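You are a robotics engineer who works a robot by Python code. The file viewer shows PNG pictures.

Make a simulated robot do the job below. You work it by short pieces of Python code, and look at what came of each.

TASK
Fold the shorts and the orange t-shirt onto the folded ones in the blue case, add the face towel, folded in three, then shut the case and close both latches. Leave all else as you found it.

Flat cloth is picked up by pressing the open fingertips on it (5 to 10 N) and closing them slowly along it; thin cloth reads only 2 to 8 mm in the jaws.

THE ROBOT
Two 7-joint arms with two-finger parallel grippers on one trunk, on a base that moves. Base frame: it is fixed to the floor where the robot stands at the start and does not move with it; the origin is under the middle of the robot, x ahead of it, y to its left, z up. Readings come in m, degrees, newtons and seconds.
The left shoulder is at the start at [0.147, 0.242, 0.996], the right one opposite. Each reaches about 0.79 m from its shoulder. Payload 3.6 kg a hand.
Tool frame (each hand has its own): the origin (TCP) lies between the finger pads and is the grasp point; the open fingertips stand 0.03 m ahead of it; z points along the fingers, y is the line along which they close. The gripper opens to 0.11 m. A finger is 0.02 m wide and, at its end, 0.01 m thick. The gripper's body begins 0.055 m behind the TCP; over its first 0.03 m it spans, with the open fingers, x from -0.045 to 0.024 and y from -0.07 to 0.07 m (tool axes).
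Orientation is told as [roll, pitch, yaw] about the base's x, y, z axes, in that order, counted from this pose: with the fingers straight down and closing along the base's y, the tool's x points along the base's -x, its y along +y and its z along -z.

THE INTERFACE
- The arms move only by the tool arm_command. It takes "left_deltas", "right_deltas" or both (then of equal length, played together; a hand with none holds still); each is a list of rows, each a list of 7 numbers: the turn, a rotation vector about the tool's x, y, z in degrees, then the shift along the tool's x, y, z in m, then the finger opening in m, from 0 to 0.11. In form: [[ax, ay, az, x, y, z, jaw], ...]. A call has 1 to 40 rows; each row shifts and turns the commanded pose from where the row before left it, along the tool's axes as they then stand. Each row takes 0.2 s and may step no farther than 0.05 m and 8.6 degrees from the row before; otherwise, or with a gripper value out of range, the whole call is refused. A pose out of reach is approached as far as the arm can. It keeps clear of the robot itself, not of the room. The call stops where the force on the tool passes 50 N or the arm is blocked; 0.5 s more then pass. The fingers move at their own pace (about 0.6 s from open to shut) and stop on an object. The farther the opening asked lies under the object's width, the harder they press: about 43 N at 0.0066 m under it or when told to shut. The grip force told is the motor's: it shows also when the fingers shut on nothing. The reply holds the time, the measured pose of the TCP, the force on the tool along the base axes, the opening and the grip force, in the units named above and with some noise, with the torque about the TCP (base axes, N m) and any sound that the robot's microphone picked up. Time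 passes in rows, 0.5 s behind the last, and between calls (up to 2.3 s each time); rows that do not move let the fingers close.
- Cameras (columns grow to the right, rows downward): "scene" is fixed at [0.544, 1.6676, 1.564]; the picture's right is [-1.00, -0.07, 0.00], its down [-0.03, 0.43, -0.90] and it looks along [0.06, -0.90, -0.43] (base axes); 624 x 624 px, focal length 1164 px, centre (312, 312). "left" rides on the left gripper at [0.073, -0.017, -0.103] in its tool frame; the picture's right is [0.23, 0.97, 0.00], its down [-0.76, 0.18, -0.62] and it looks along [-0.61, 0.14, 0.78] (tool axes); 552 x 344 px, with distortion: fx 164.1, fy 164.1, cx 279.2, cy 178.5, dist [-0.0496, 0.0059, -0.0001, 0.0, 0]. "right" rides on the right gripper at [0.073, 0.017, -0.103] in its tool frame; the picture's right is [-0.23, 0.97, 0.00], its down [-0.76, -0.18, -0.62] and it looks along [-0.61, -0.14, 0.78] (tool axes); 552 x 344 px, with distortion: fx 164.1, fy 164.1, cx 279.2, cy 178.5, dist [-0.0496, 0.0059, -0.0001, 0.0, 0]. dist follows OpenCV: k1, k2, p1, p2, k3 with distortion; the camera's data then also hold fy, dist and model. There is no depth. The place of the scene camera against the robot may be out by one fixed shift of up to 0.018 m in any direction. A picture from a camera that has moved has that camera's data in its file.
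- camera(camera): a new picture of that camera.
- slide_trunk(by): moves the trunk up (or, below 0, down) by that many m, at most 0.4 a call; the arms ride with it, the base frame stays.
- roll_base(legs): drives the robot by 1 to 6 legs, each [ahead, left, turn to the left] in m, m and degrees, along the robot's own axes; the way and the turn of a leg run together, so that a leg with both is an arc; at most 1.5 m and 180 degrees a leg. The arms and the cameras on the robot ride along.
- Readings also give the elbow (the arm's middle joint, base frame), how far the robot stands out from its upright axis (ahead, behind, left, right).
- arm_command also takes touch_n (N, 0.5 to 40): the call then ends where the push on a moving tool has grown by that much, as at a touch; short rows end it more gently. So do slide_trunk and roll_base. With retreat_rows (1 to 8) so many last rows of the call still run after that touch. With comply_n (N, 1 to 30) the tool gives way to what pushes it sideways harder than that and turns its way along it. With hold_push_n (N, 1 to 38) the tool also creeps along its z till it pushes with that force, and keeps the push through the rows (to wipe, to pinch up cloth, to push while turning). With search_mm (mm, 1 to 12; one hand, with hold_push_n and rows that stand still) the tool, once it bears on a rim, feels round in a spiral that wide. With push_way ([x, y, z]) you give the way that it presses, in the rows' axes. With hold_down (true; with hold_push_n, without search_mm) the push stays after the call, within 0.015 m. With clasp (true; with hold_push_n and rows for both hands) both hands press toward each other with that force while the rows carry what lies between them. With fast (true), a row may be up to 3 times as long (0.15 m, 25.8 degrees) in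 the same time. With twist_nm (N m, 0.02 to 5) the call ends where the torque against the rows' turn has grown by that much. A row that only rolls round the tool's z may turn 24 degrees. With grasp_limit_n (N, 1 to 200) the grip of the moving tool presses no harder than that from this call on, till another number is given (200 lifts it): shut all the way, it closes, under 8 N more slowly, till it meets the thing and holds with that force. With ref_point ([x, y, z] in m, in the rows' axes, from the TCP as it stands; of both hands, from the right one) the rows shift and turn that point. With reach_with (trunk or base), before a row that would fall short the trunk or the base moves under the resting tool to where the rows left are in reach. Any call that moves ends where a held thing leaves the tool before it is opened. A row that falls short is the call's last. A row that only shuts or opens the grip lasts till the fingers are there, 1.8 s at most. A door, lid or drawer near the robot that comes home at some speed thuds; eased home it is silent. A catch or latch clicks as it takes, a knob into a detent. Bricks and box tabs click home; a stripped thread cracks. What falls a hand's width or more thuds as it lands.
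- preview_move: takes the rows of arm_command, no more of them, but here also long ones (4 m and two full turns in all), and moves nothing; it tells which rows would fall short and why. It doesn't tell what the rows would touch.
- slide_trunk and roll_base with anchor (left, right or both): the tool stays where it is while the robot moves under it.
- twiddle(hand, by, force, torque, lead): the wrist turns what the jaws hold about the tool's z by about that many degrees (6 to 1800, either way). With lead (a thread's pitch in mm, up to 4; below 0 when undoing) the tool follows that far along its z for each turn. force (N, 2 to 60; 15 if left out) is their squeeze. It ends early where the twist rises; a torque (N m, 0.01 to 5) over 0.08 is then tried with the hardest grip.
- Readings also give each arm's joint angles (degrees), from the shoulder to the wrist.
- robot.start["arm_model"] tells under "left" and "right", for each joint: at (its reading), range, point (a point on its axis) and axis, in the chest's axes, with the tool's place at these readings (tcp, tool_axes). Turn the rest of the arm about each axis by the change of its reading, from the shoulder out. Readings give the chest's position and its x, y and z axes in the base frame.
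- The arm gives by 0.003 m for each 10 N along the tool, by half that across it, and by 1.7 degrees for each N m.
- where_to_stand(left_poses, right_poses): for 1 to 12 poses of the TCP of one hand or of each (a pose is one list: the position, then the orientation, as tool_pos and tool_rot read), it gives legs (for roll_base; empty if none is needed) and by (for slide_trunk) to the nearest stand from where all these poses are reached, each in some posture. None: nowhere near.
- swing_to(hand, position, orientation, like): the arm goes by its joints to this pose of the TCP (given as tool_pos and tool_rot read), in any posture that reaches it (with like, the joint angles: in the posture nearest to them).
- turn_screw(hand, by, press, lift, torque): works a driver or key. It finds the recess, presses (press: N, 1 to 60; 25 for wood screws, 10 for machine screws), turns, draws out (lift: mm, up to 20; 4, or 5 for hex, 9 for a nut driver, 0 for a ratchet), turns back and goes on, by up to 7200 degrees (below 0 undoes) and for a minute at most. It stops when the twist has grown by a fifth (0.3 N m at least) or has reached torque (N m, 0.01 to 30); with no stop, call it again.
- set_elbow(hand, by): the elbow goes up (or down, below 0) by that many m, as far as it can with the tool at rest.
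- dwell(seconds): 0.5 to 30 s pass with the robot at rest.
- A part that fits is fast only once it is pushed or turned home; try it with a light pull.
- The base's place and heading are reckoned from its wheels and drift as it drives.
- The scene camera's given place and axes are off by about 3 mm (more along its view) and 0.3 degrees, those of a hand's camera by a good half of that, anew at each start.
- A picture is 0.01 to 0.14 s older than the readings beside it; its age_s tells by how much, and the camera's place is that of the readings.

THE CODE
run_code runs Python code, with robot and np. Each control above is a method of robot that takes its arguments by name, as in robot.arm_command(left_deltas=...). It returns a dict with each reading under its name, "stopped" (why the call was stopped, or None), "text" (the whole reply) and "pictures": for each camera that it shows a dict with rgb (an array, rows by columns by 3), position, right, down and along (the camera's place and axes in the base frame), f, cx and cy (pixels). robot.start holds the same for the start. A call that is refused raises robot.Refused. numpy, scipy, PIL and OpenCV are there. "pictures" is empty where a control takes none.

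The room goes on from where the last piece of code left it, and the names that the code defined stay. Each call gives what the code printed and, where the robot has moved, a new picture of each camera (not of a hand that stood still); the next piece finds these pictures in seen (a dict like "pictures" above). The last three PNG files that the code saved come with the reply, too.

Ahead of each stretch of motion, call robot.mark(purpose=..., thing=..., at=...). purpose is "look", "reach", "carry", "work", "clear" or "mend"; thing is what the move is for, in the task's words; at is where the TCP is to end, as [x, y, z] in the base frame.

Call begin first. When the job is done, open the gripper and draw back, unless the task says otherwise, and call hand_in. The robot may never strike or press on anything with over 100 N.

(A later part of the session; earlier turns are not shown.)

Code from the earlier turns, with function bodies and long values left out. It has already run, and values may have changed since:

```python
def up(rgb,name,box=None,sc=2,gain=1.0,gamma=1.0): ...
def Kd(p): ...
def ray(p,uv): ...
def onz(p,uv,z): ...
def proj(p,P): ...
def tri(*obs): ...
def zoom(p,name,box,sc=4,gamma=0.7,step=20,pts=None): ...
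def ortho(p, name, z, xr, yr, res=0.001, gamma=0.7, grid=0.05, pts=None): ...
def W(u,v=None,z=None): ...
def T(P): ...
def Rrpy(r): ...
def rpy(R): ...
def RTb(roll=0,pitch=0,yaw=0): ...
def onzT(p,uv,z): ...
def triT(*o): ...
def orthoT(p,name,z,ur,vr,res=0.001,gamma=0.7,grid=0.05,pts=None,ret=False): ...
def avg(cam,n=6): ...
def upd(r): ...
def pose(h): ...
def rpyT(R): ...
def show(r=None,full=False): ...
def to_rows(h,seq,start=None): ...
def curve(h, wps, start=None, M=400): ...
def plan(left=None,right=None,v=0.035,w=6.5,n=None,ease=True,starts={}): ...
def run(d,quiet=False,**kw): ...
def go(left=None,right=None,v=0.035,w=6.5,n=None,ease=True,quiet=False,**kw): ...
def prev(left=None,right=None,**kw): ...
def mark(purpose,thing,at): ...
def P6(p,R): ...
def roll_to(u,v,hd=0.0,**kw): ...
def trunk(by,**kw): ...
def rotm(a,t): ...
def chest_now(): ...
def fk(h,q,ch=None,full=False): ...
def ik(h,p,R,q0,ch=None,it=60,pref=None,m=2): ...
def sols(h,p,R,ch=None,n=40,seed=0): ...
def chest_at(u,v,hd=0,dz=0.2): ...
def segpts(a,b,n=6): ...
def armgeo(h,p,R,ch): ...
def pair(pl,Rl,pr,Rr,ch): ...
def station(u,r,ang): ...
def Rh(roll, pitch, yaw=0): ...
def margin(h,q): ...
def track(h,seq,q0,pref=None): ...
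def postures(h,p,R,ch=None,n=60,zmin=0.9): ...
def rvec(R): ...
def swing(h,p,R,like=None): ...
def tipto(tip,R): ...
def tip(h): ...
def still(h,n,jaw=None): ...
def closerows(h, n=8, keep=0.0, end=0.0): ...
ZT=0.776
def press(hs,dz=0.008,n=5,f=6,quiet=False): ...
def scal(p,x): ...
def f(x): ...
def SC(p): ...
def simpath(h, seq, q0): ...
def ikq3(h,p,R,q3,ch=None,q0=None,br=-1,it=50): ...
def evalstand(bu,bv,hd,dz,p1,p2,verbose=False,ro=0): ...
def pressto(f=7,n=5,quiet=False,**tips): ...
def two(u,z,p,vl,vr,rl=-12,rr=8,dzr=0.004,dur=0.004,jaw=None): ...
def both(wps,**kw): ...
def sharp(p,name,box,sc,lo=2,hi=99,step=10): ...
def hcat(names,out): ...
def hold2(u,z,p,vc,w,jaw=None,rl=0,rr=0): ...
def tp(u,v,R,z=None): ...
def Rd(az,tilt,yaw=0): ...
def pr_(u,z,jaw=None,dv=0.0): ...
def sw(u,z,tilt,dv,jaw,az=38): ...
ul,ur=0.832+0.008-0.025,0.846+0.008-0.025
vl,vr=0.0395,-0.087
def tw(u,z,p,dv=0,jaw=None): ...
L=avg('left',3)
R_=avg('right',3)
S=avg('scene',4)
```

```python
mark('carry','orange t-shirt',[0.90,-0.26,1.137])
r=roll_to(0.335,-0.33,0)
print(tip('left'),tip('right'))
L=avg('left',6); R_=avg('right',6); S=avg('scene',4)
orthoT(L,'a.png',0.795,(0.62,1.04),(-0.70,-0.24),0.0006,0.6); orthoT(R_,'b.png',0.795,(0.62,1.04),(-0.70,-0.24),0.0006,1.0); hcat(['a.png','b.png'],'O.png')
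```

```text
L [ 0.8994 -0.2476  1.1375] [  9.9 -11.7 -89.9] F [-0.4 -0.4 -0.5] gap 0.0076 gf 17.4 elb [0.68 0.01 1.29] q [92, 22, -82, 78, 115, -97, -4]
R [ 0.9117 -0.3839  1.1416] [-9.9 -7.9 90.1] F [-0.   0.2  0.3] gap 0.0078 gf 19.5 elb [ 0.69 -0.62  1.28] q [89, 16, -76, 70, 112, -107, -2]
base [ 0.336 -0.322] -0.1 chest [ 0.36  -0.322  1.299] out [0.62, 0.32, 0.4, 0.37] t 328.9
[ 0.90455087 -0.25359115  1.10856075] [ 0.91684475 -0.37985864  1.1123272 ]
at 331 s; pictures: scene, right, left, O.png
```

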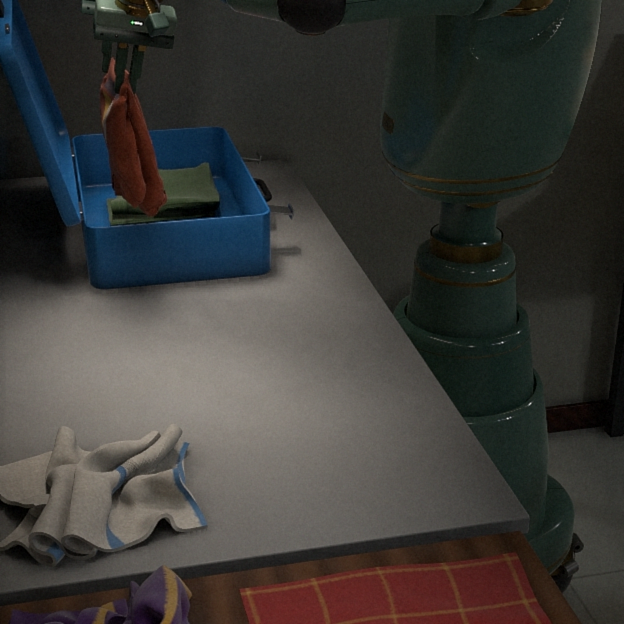

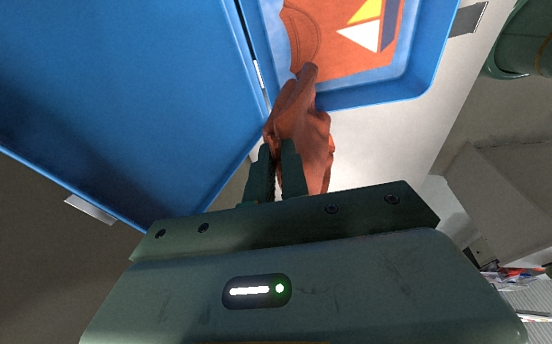

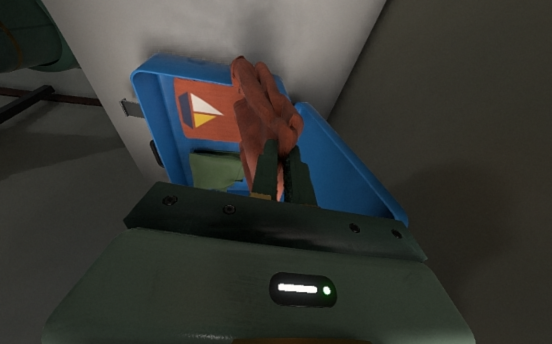

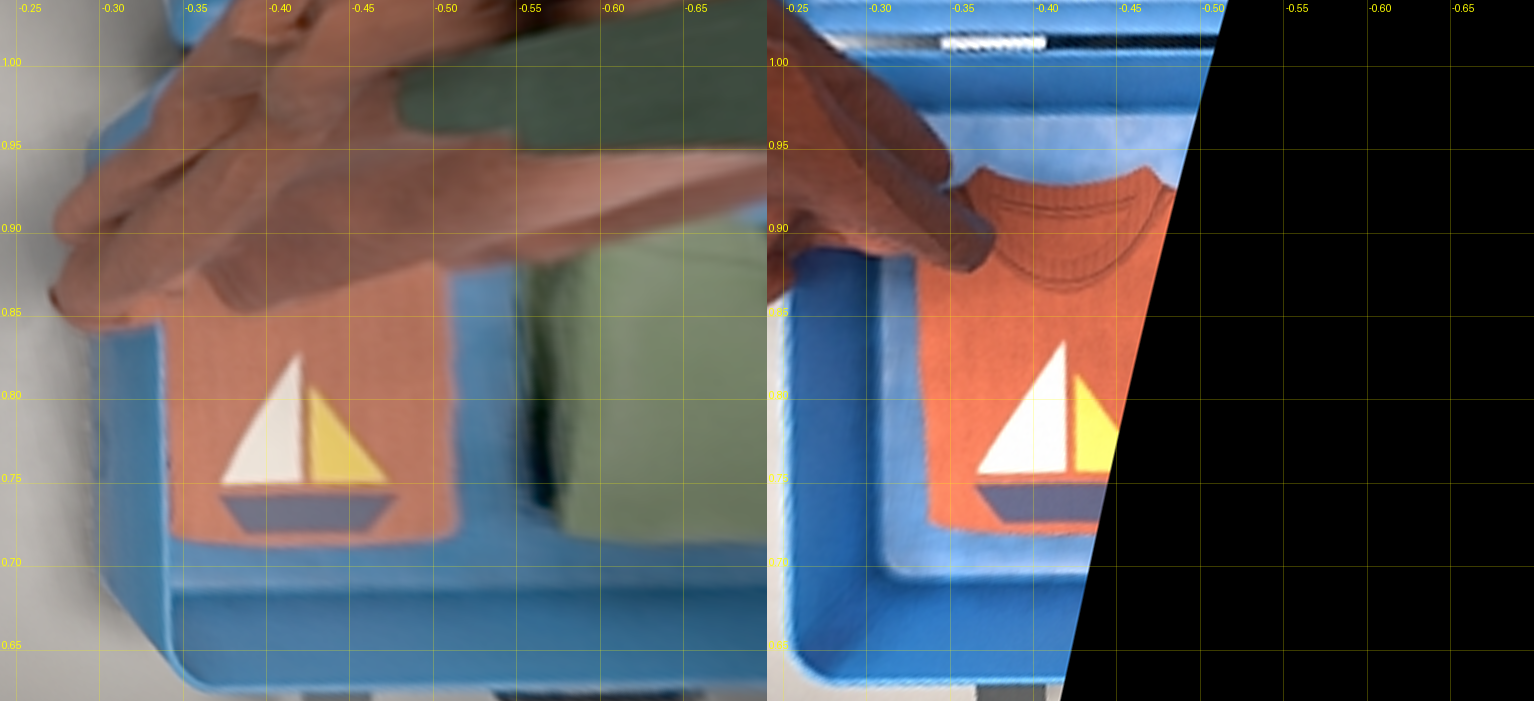

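```python
dv=-0.421-(vl+vr)/2
mark('carry','orange t-shirt',[0.745,-0.358,0.852])
r=both([tw(0.915,1.10,-16,dv*0.87),tw(0.93,1.06,-24,dv),tw(0.938,1.0,-28,dv)],v=0.03)
print(tip('left'),tip('right'))
L=avg('left',4); R_=avg('right',4); S=avg('scene',6)
sharp(S,'Sz.png',(40,60,280,300),5)
sharp(L,'a.png',(170,20,390,210),4); sharp(R_,'b.png',(170,20,390,210),4,hi=99.9); hcat(['a.png','b.png'],'LRz.png')
```

```text
9 rows: every row is in reach
  | left joints allow a turn about the tool's z of: [180.0, -170.0]
  | right joints allow a turn about the tool's z of: [190.0, -160.0]
L [ 0.9171 -0.3512  1.0258] [ 27.9 -12.2 -90. ] F [-0.3  0.1 -0.4] gap 0.0076 gf 15.7 elb [ 0.68 -0.07  1.22] q [80, 8, -89, 73, 76, -75, 6]
R [ 0.9297 -0.4868  1.0299] [-27.8  -7.7  90.1] F [-0.1  0.6  0.4] gap 0.0076 gf 19.0 elb [ 0.63 -0.71  1.2 ] q [71, 34, -74, 87, 77, -81, -12]
base [ 0.336 -0.322] -0.1 chest [ 0.359 -0.322  1.299] out [0.62, 0.32, 0.32, 0.46] t 333.2
[ 0.93118364 -0.35684162  0.9998858 ] [ 0.94366842 -0.48321371  1.00360185]
at 334 s; pictures: scene, right, left, Sz.png, LRz.png
```

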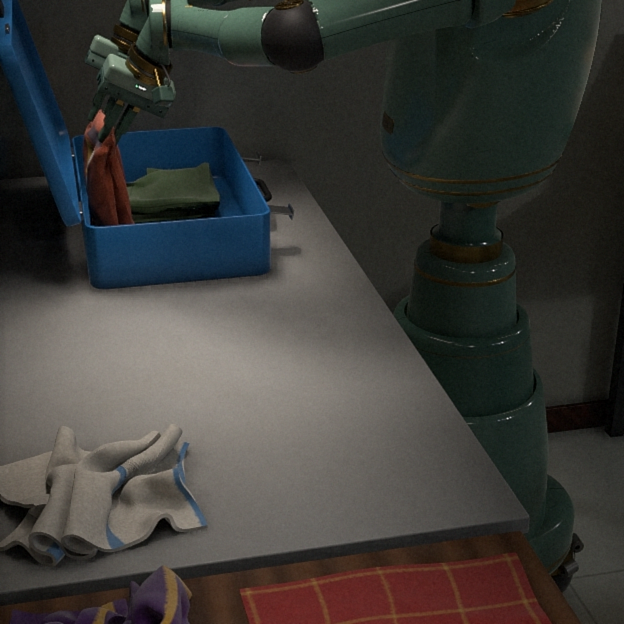

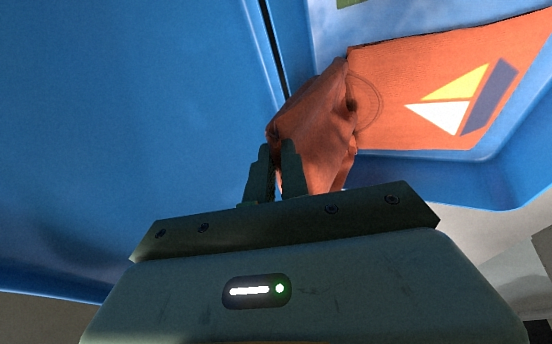

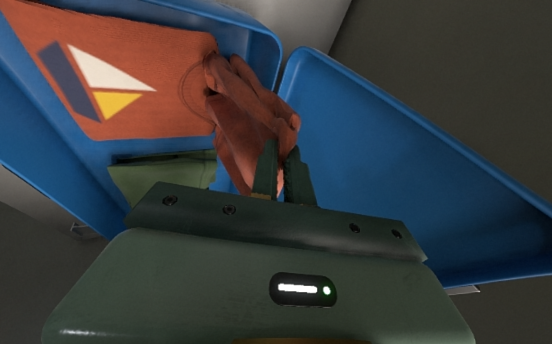

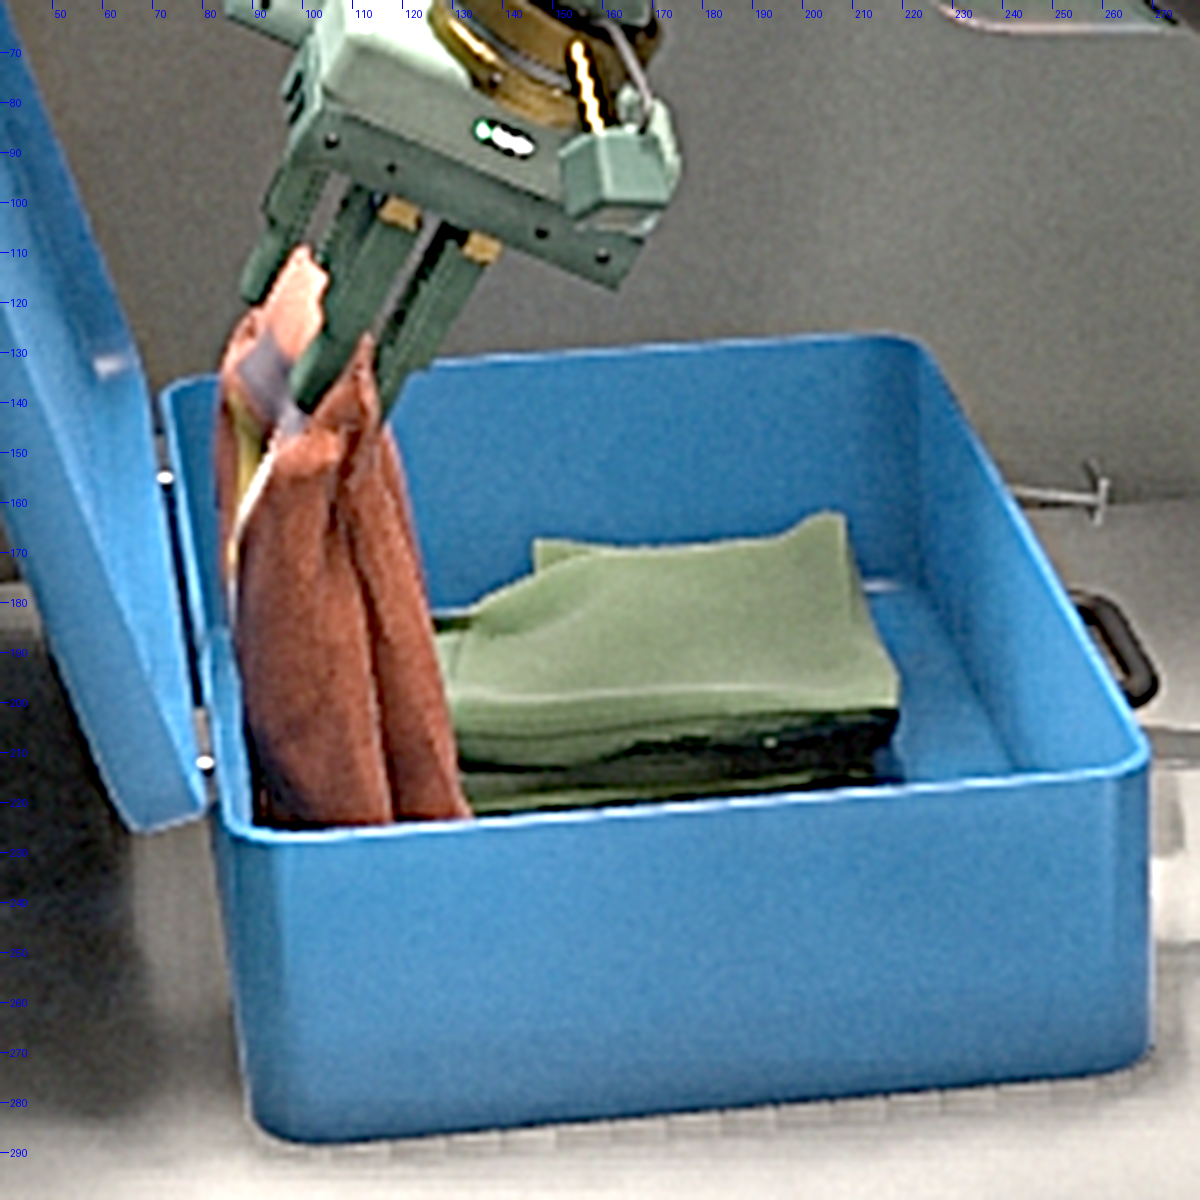

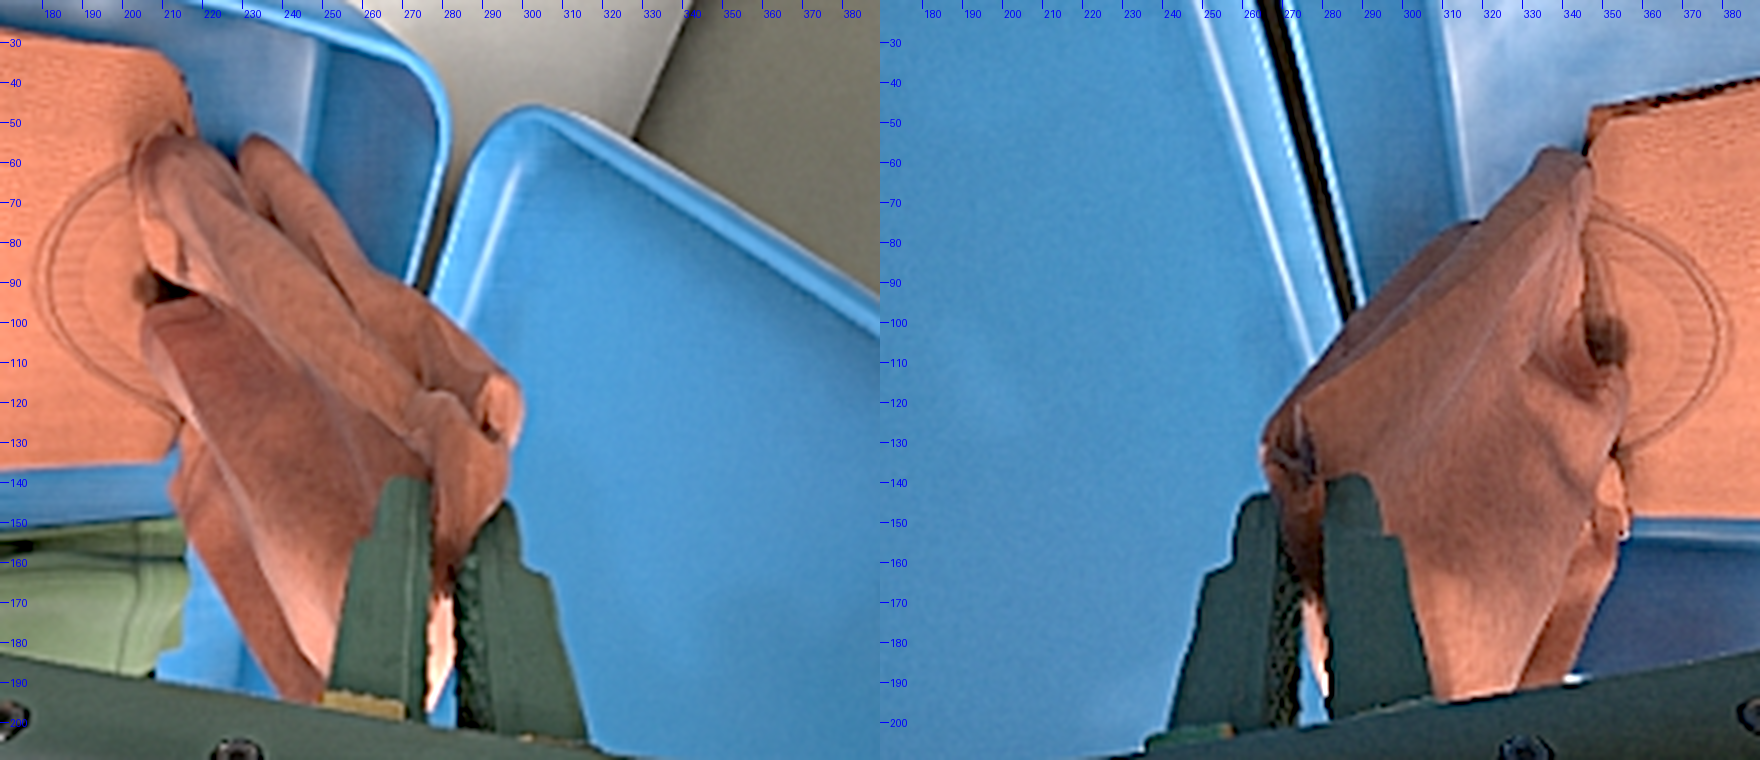

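```python
print(tip('left'),tip('right'))
r=both([tw(0.934,0.984,-28,dv),tw(0.908,0.966,-28,dv),tw(0.873,0.938,-27,dv),tw(0.838,0.903,-24,dv),tw(0.805,0.872,-18,dv)],v=0.018)
print(tip('left'),tip('right'))
L=avg('left',4); R_=avg('right',4); S=avg('scene',6)
sharp(S,'Sz.png',(40,60,280,300),5)
sharp(L,'a.png',(170,10,430,210),3.5); sharp(R_,'b.png',(130,10,390,210),3.5,hi=99.9); hcat(['a.png','b.png'],'LRz.png')
```

```text
[ 0.93118364 -0.35684162  0.9998858 ] [ 0.94366842 -0.48321371  1.00360185]
13 rows: every row is in reach
  | left joints allow a turn about the tool's z of: [210.0, -190.0]
  | right joints allow a turn about the tool's z of: [210.0, -180.0]
L [ 0.7905 -0.3522  0.9002] [ 18.2 -11.8 -89.9] F [-0.2 -0.1  0. ] gap 0.0076 gf 16.4 elb [ 0.66 -0.05  1.16] q [68, 12, -98, 87, 67, -74, 19]
R [ 0.803  -0.4879  0.9048] [-18.1  -8.2  89.7] F [-0.1  0.5  0.7] gap 0.0076 gf 19.2 elb [ 0.58 -0.75  1.14] q [56, 41, -80, 101, 68, -77, -2]
base [ 0.336 -0.322] -0.1 chest [ 0.359 -0.322  1.298] out [0.51, 0.32, 0.34, 0.49] t 337.3
[ 0.79989517 -0.35803742  0.8723031 ] [ 0.81236549 -0.48385846  0.87657606]
at 343 s; pictures: scene, right, left, Sz.png, LRz.png
```

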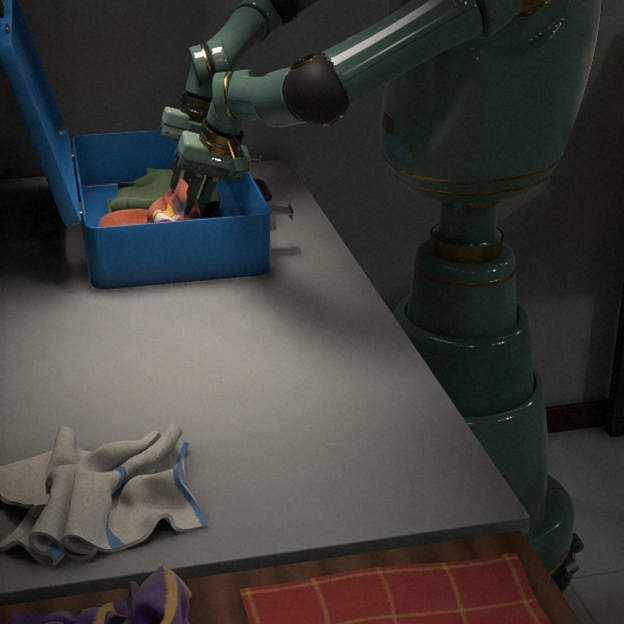

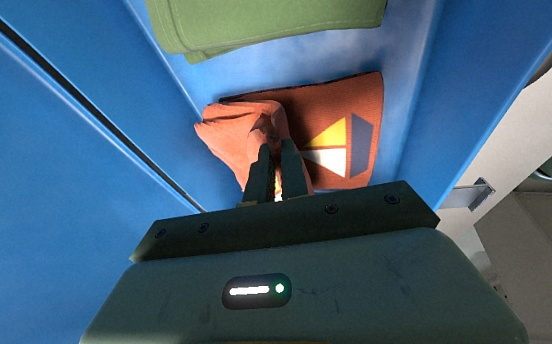

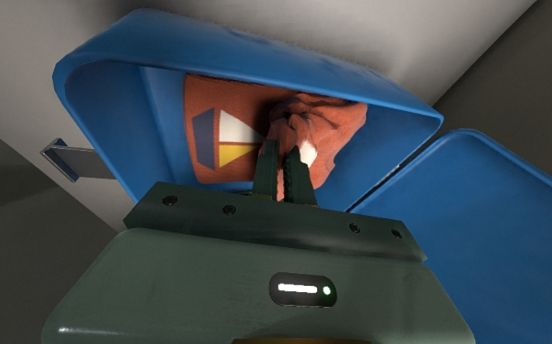

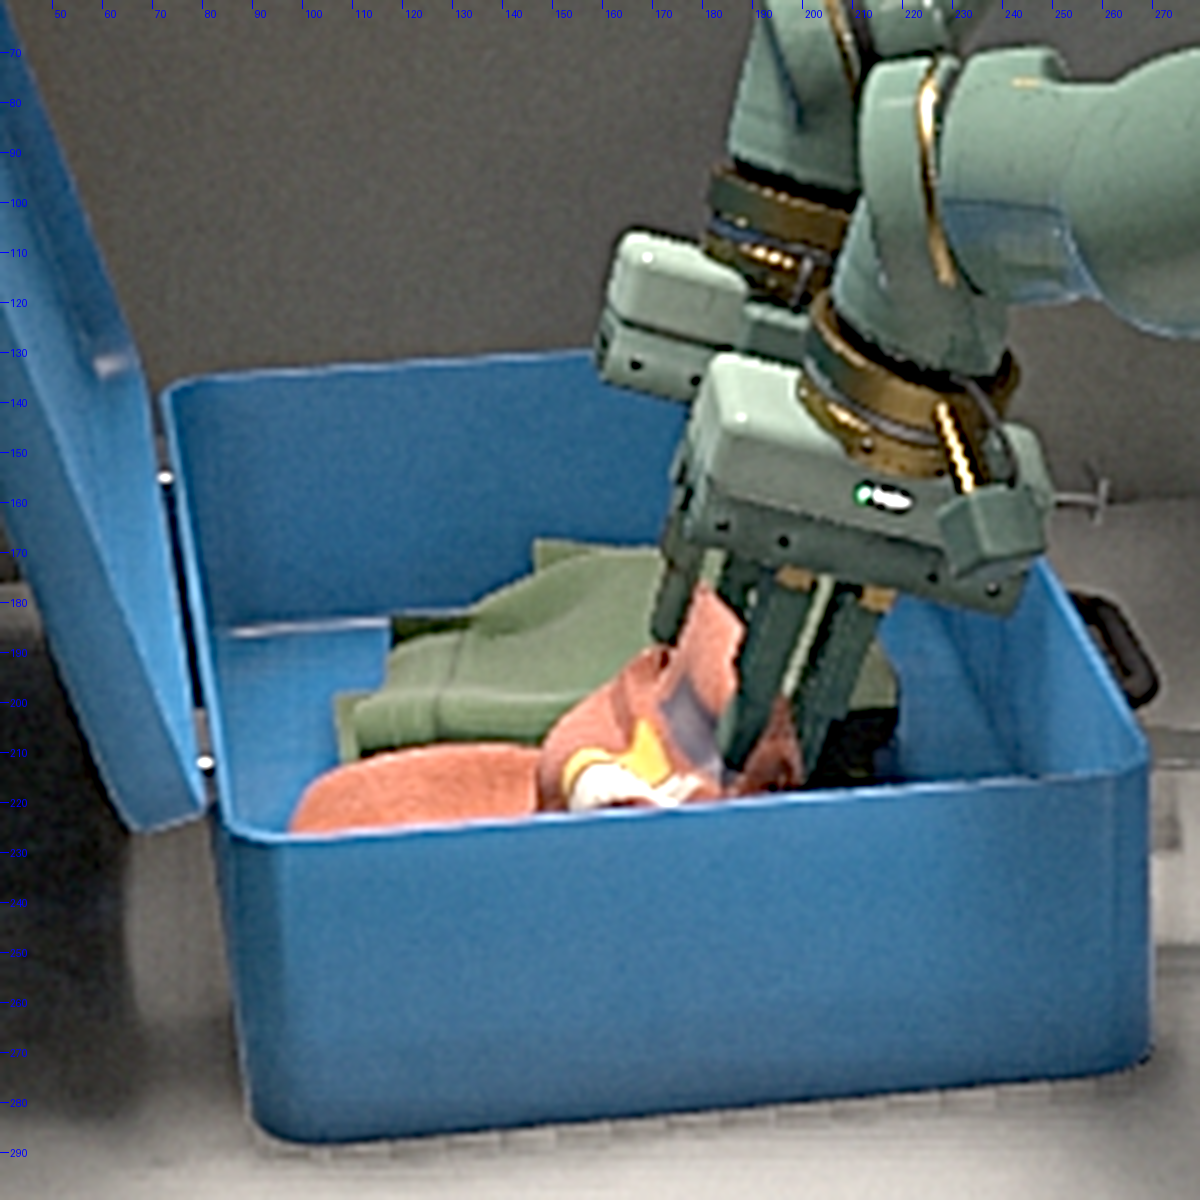

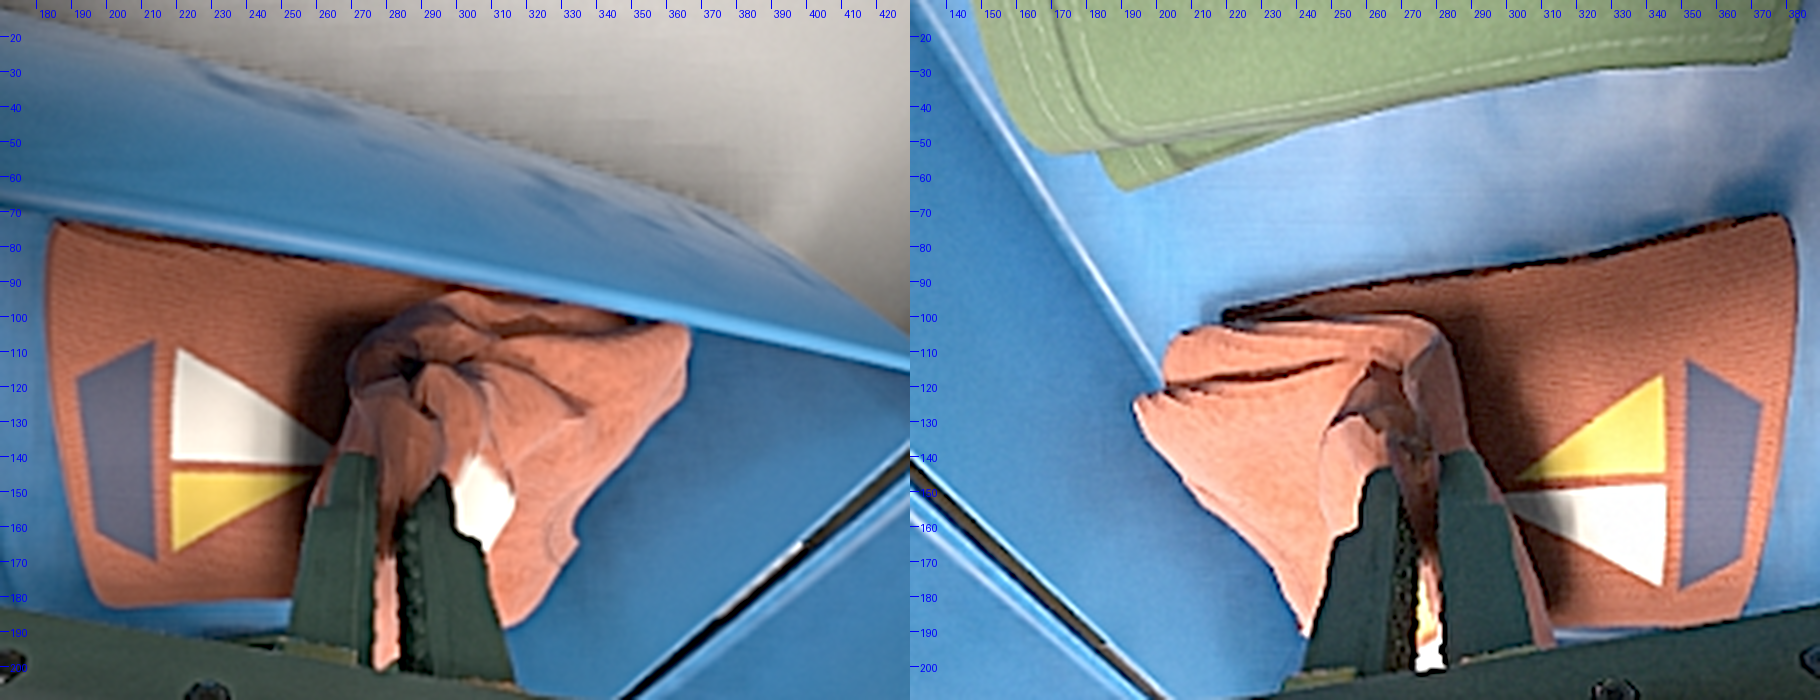

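```python
print(tip('left'),tip('right'))
r=both([tw(0.778,0.858,-12,dv),tw(0.755,0.842,-5,dv),tw(0.742,0.830,0,dv)],v=0.014,touch_n=None) if False else both([tw(0.778,0.858,-12,dv),tw(0.755,0.842,-5,dv),tw(0.742,0.830,0,dv)],v=0.014)
print(tip('left'),tip('right'))
L=avg('left',4); R_=avg('right',4); S=avg('scene',6)
sharp(S,'Sz.png',(40,60,300,300),4.5)
sharp(L,'a.png',(170,10,470,210),3); sharp(R_,'b.png',(90,10,390,210),3,hi=99.9); hcat(['a.png','b.png'],'LRz.png')
```

```text
[ 0.79989517 -0.35803742  0.8723031 ] [ 0.81236549 -0.48385846  0.87657606]
7 rows: every row is in reach
  | left joints allow a turn about the tool's z of: [170.0, -170.0]
  | right joints allow a turn about the tool's z of: [180.0, -160.0]
L [ 0.7359 -0.3512  0.8596] [ -0.2 -12.2 -89.9] F [ 0.5 -0.4  0.4] gap 0.0076 gf 16.7 elb [ 0.65 -0.05  1.14] q [64, 11, -97, 81, 86, -74, 6]
R [ 0.7473 -0.4882  0.8632] [-0.1 -8.2 90.3] F [0.4 0.2 0.1] gap 0.0076 gf 19.0 elb [ 0.58 -0.74  1.14] q [55, 39, -83, 96, 86, -82, -10]
base [ 0.336 -0.322] -0.1 chest [ 0.359 -0.321  1.298] out [0.47, 0.32, 0.34, 0.48] t 348.4
[ 0.73579974 -0.35750042  0.8302777 ] [ 0.74728092 -0.48396558  0.83350676]
at 350 s; pictures: scene, right, left, Sz.png, LRz.png
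```

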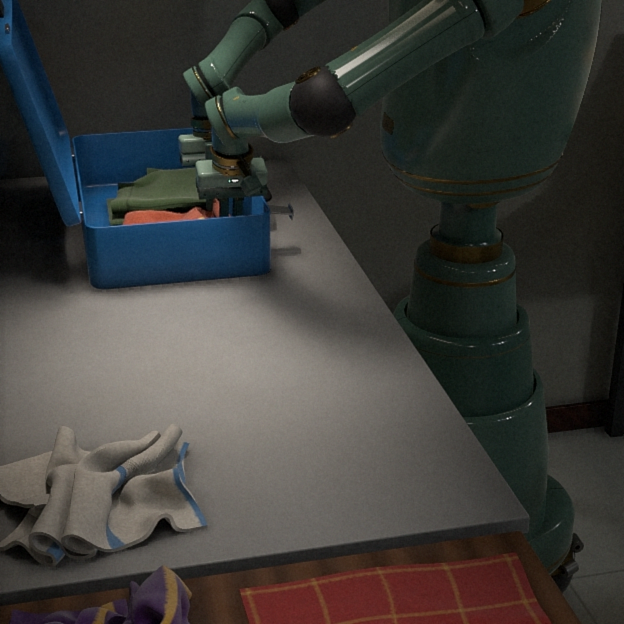

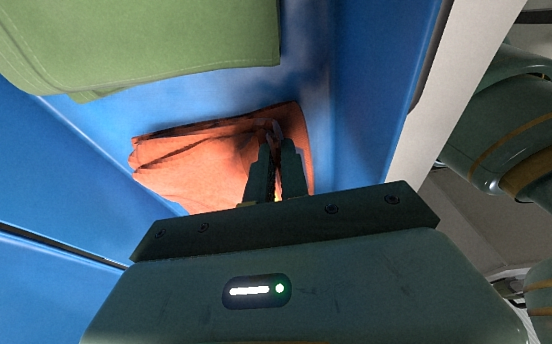

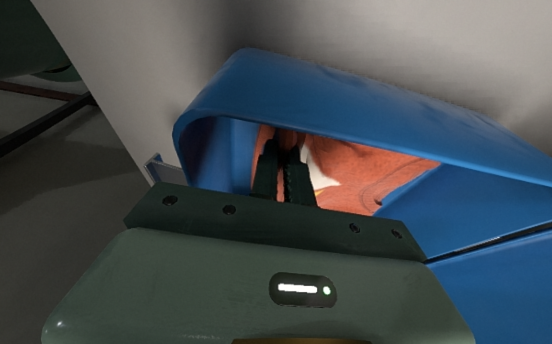

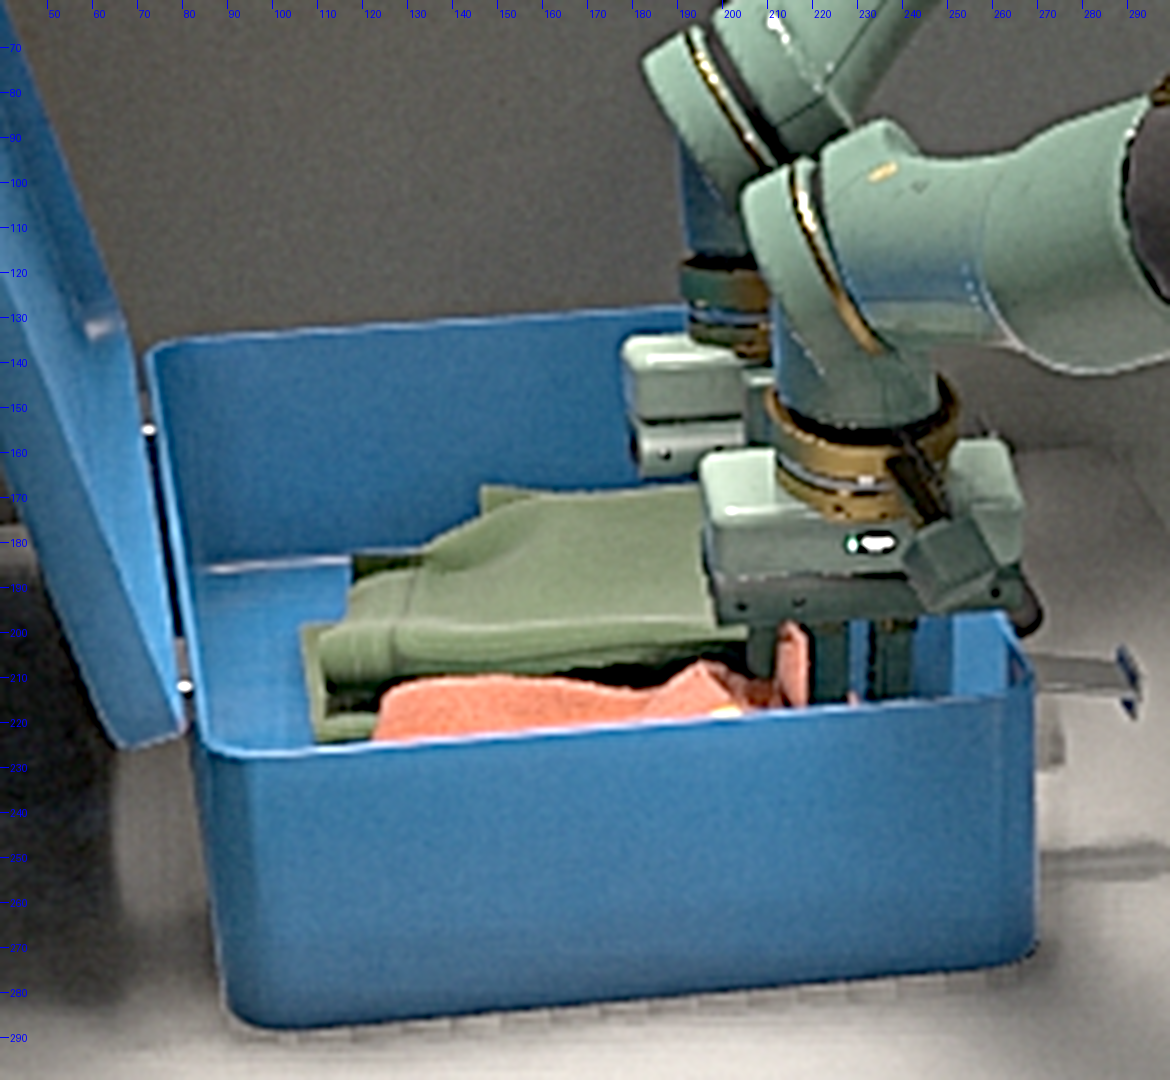

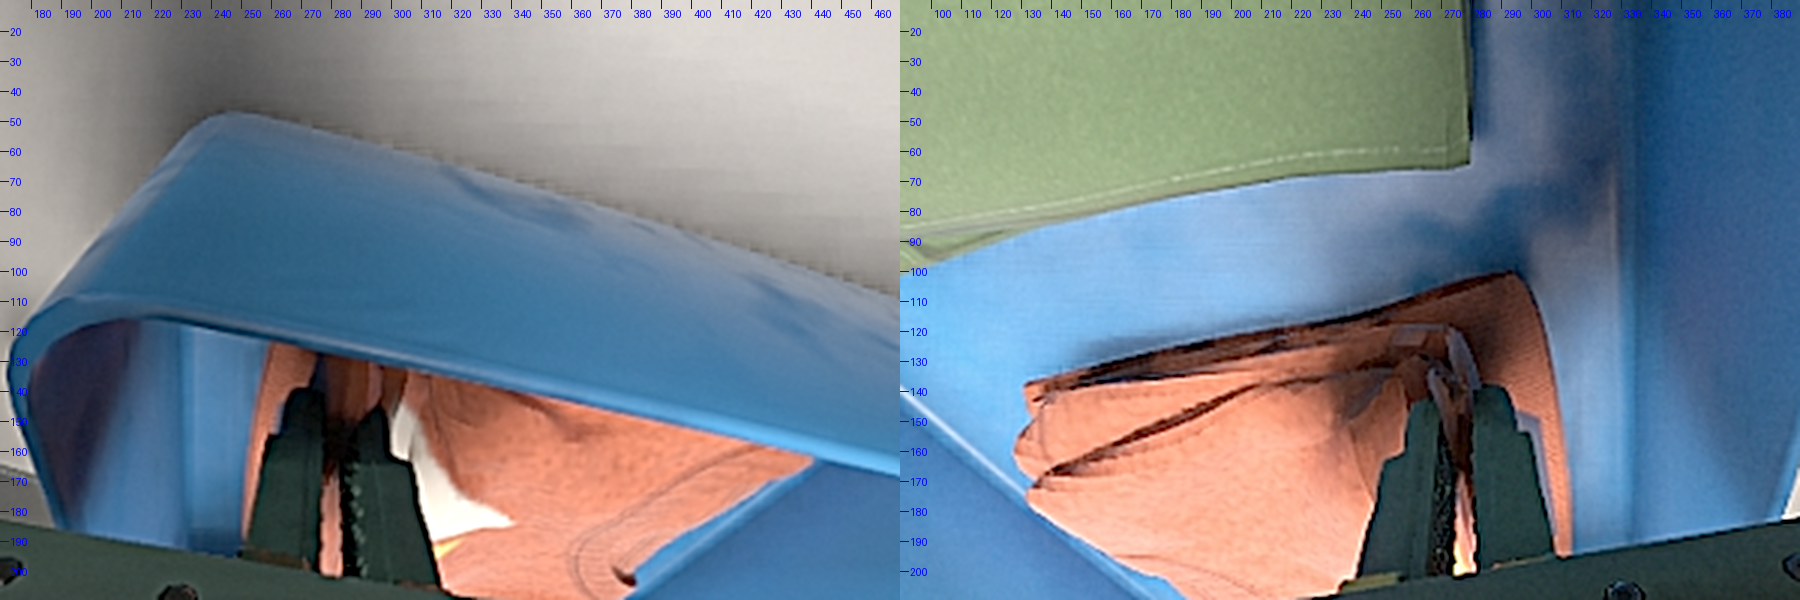

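```python
mark('clear','orange t-shirt',[0.76,-0.35,1.02])
r=both([tw(0.738,0.829,0,dv,0.026),tw(0.736,0.840,0,dv,0.028),tw(0.736,0.875,0,dv,0.028),tw(0.745,0.93,-4,dv,0.04),tw(0.77,0.99,-8,dv,0.06)],v=0.025)
L=avg('left',6); R_=avg('right',6); S=avg('scene',6)
sharp(S,'Sz.png',(40,60,300,300),4.5)
orthoT(L,'a.png',0.81,(0.62,1.04),(-0.70,-0.24),0.0006,0.6); orthoT(R_,'b.png',0.81,(0.62,1.04),(-0.70,-0.24),0.0006,1.0); hcat(['a.png','b.png'],'O.png')
```

```text
10 rows: every row is in reach
  | left joints allow a turn about the tool's z of: [190.0, -150.0]
  | right joints allow a turn about the tool's z of: [170.0, -180.0]
L [ 0.7594 -0.3515  1.0189] [  7.9 -12.1 -90.2] F [-0.2  0.1  0.2] gap 0.0607 gf 0.0 elb [ 0.68 -0.03  1.23] q [82, 15, -94, 99, 96, -86, 22]
R [ 0.7717 -0.4881  1.0237] [-7.9 -7.8 90.1] F [0.  0.  0.4] gap 0.0605 gf 0.0 elb [ 0.6  -0.77  1.21] q [72, 45, -80, 113, 99, -97, 6]
base [ 0.336 -0.322] -0.1 chest [ 0.359 -0.322  1.299] out [0.49, 0.32, 0.35, 0.51] t 352.7
at 353 s; pictures: scene, right, left, Sz.png, O.png
```

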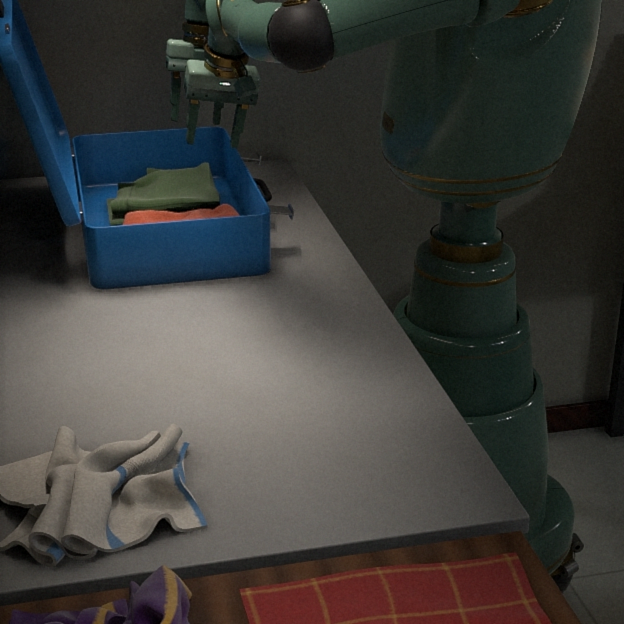

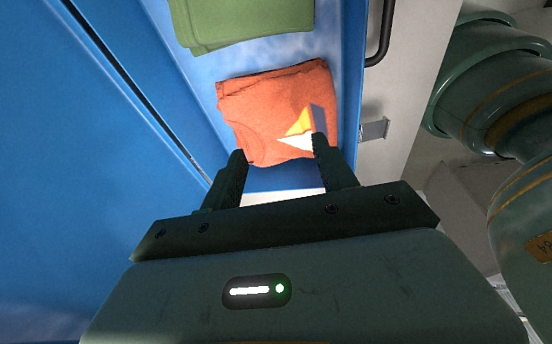

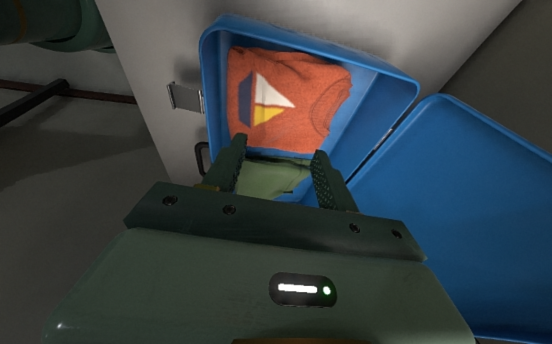

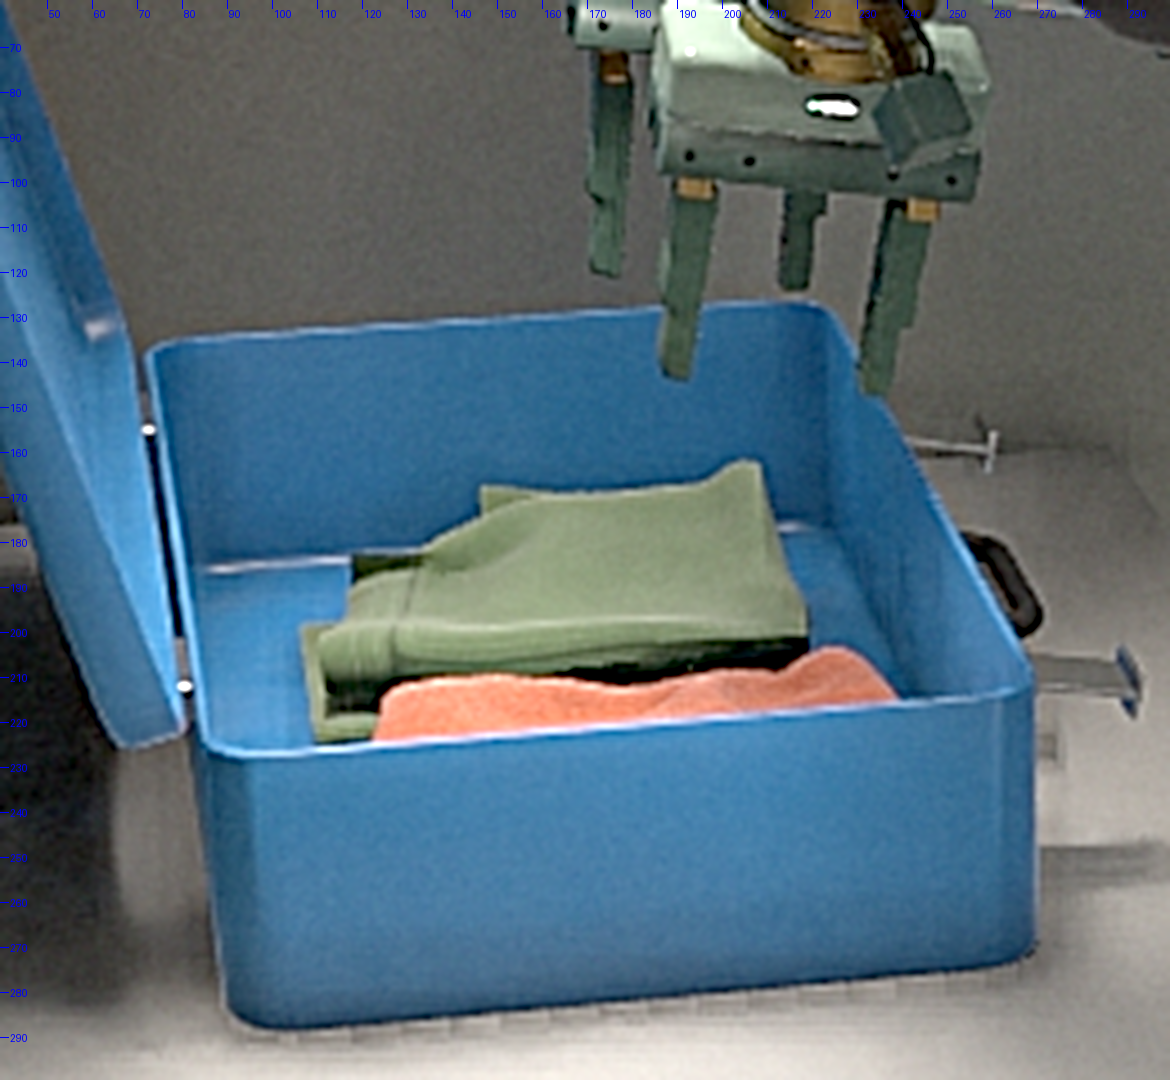

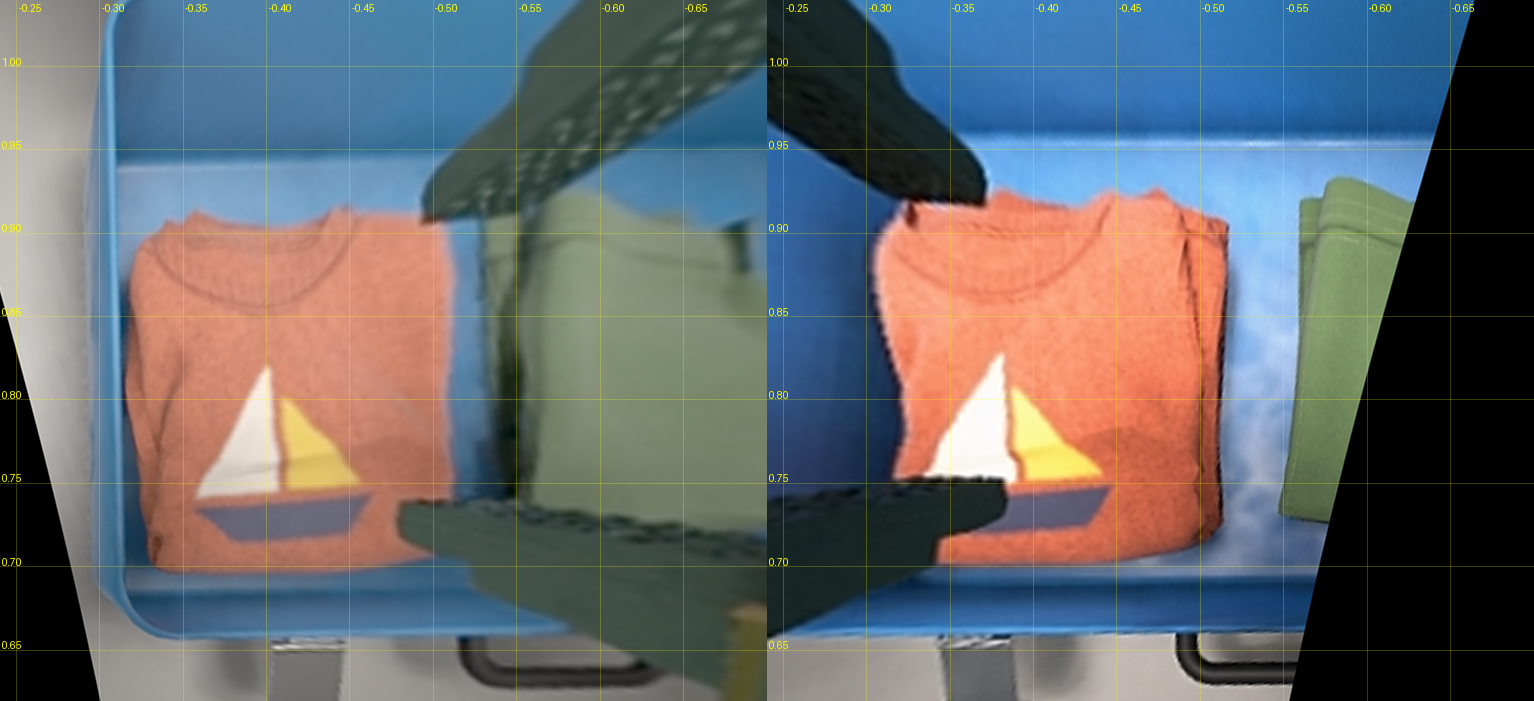

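```python
Lc2,Rc2=L,R_
S=avg('scene',12)
sharp(S,'Sz.png',(0,405,230,585),6)
orthoT(SC(S),'O.png',ZT+0.005,(0.80,1.20),(0.08,0.48),0.0004,0.6)
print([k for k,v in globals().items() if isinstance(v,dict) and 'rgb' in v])
```

```text
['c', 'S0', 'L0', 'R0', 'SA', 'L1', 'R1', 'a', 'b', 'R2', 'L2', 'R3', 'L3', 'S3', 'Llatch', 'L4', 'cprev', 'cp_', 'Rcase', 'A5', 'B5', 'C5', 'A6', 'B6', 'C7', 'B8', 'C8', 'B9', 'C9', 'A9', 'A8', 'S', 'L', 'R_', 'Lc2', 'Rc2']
at 353 s; pictures: Sz.png, O.png
```

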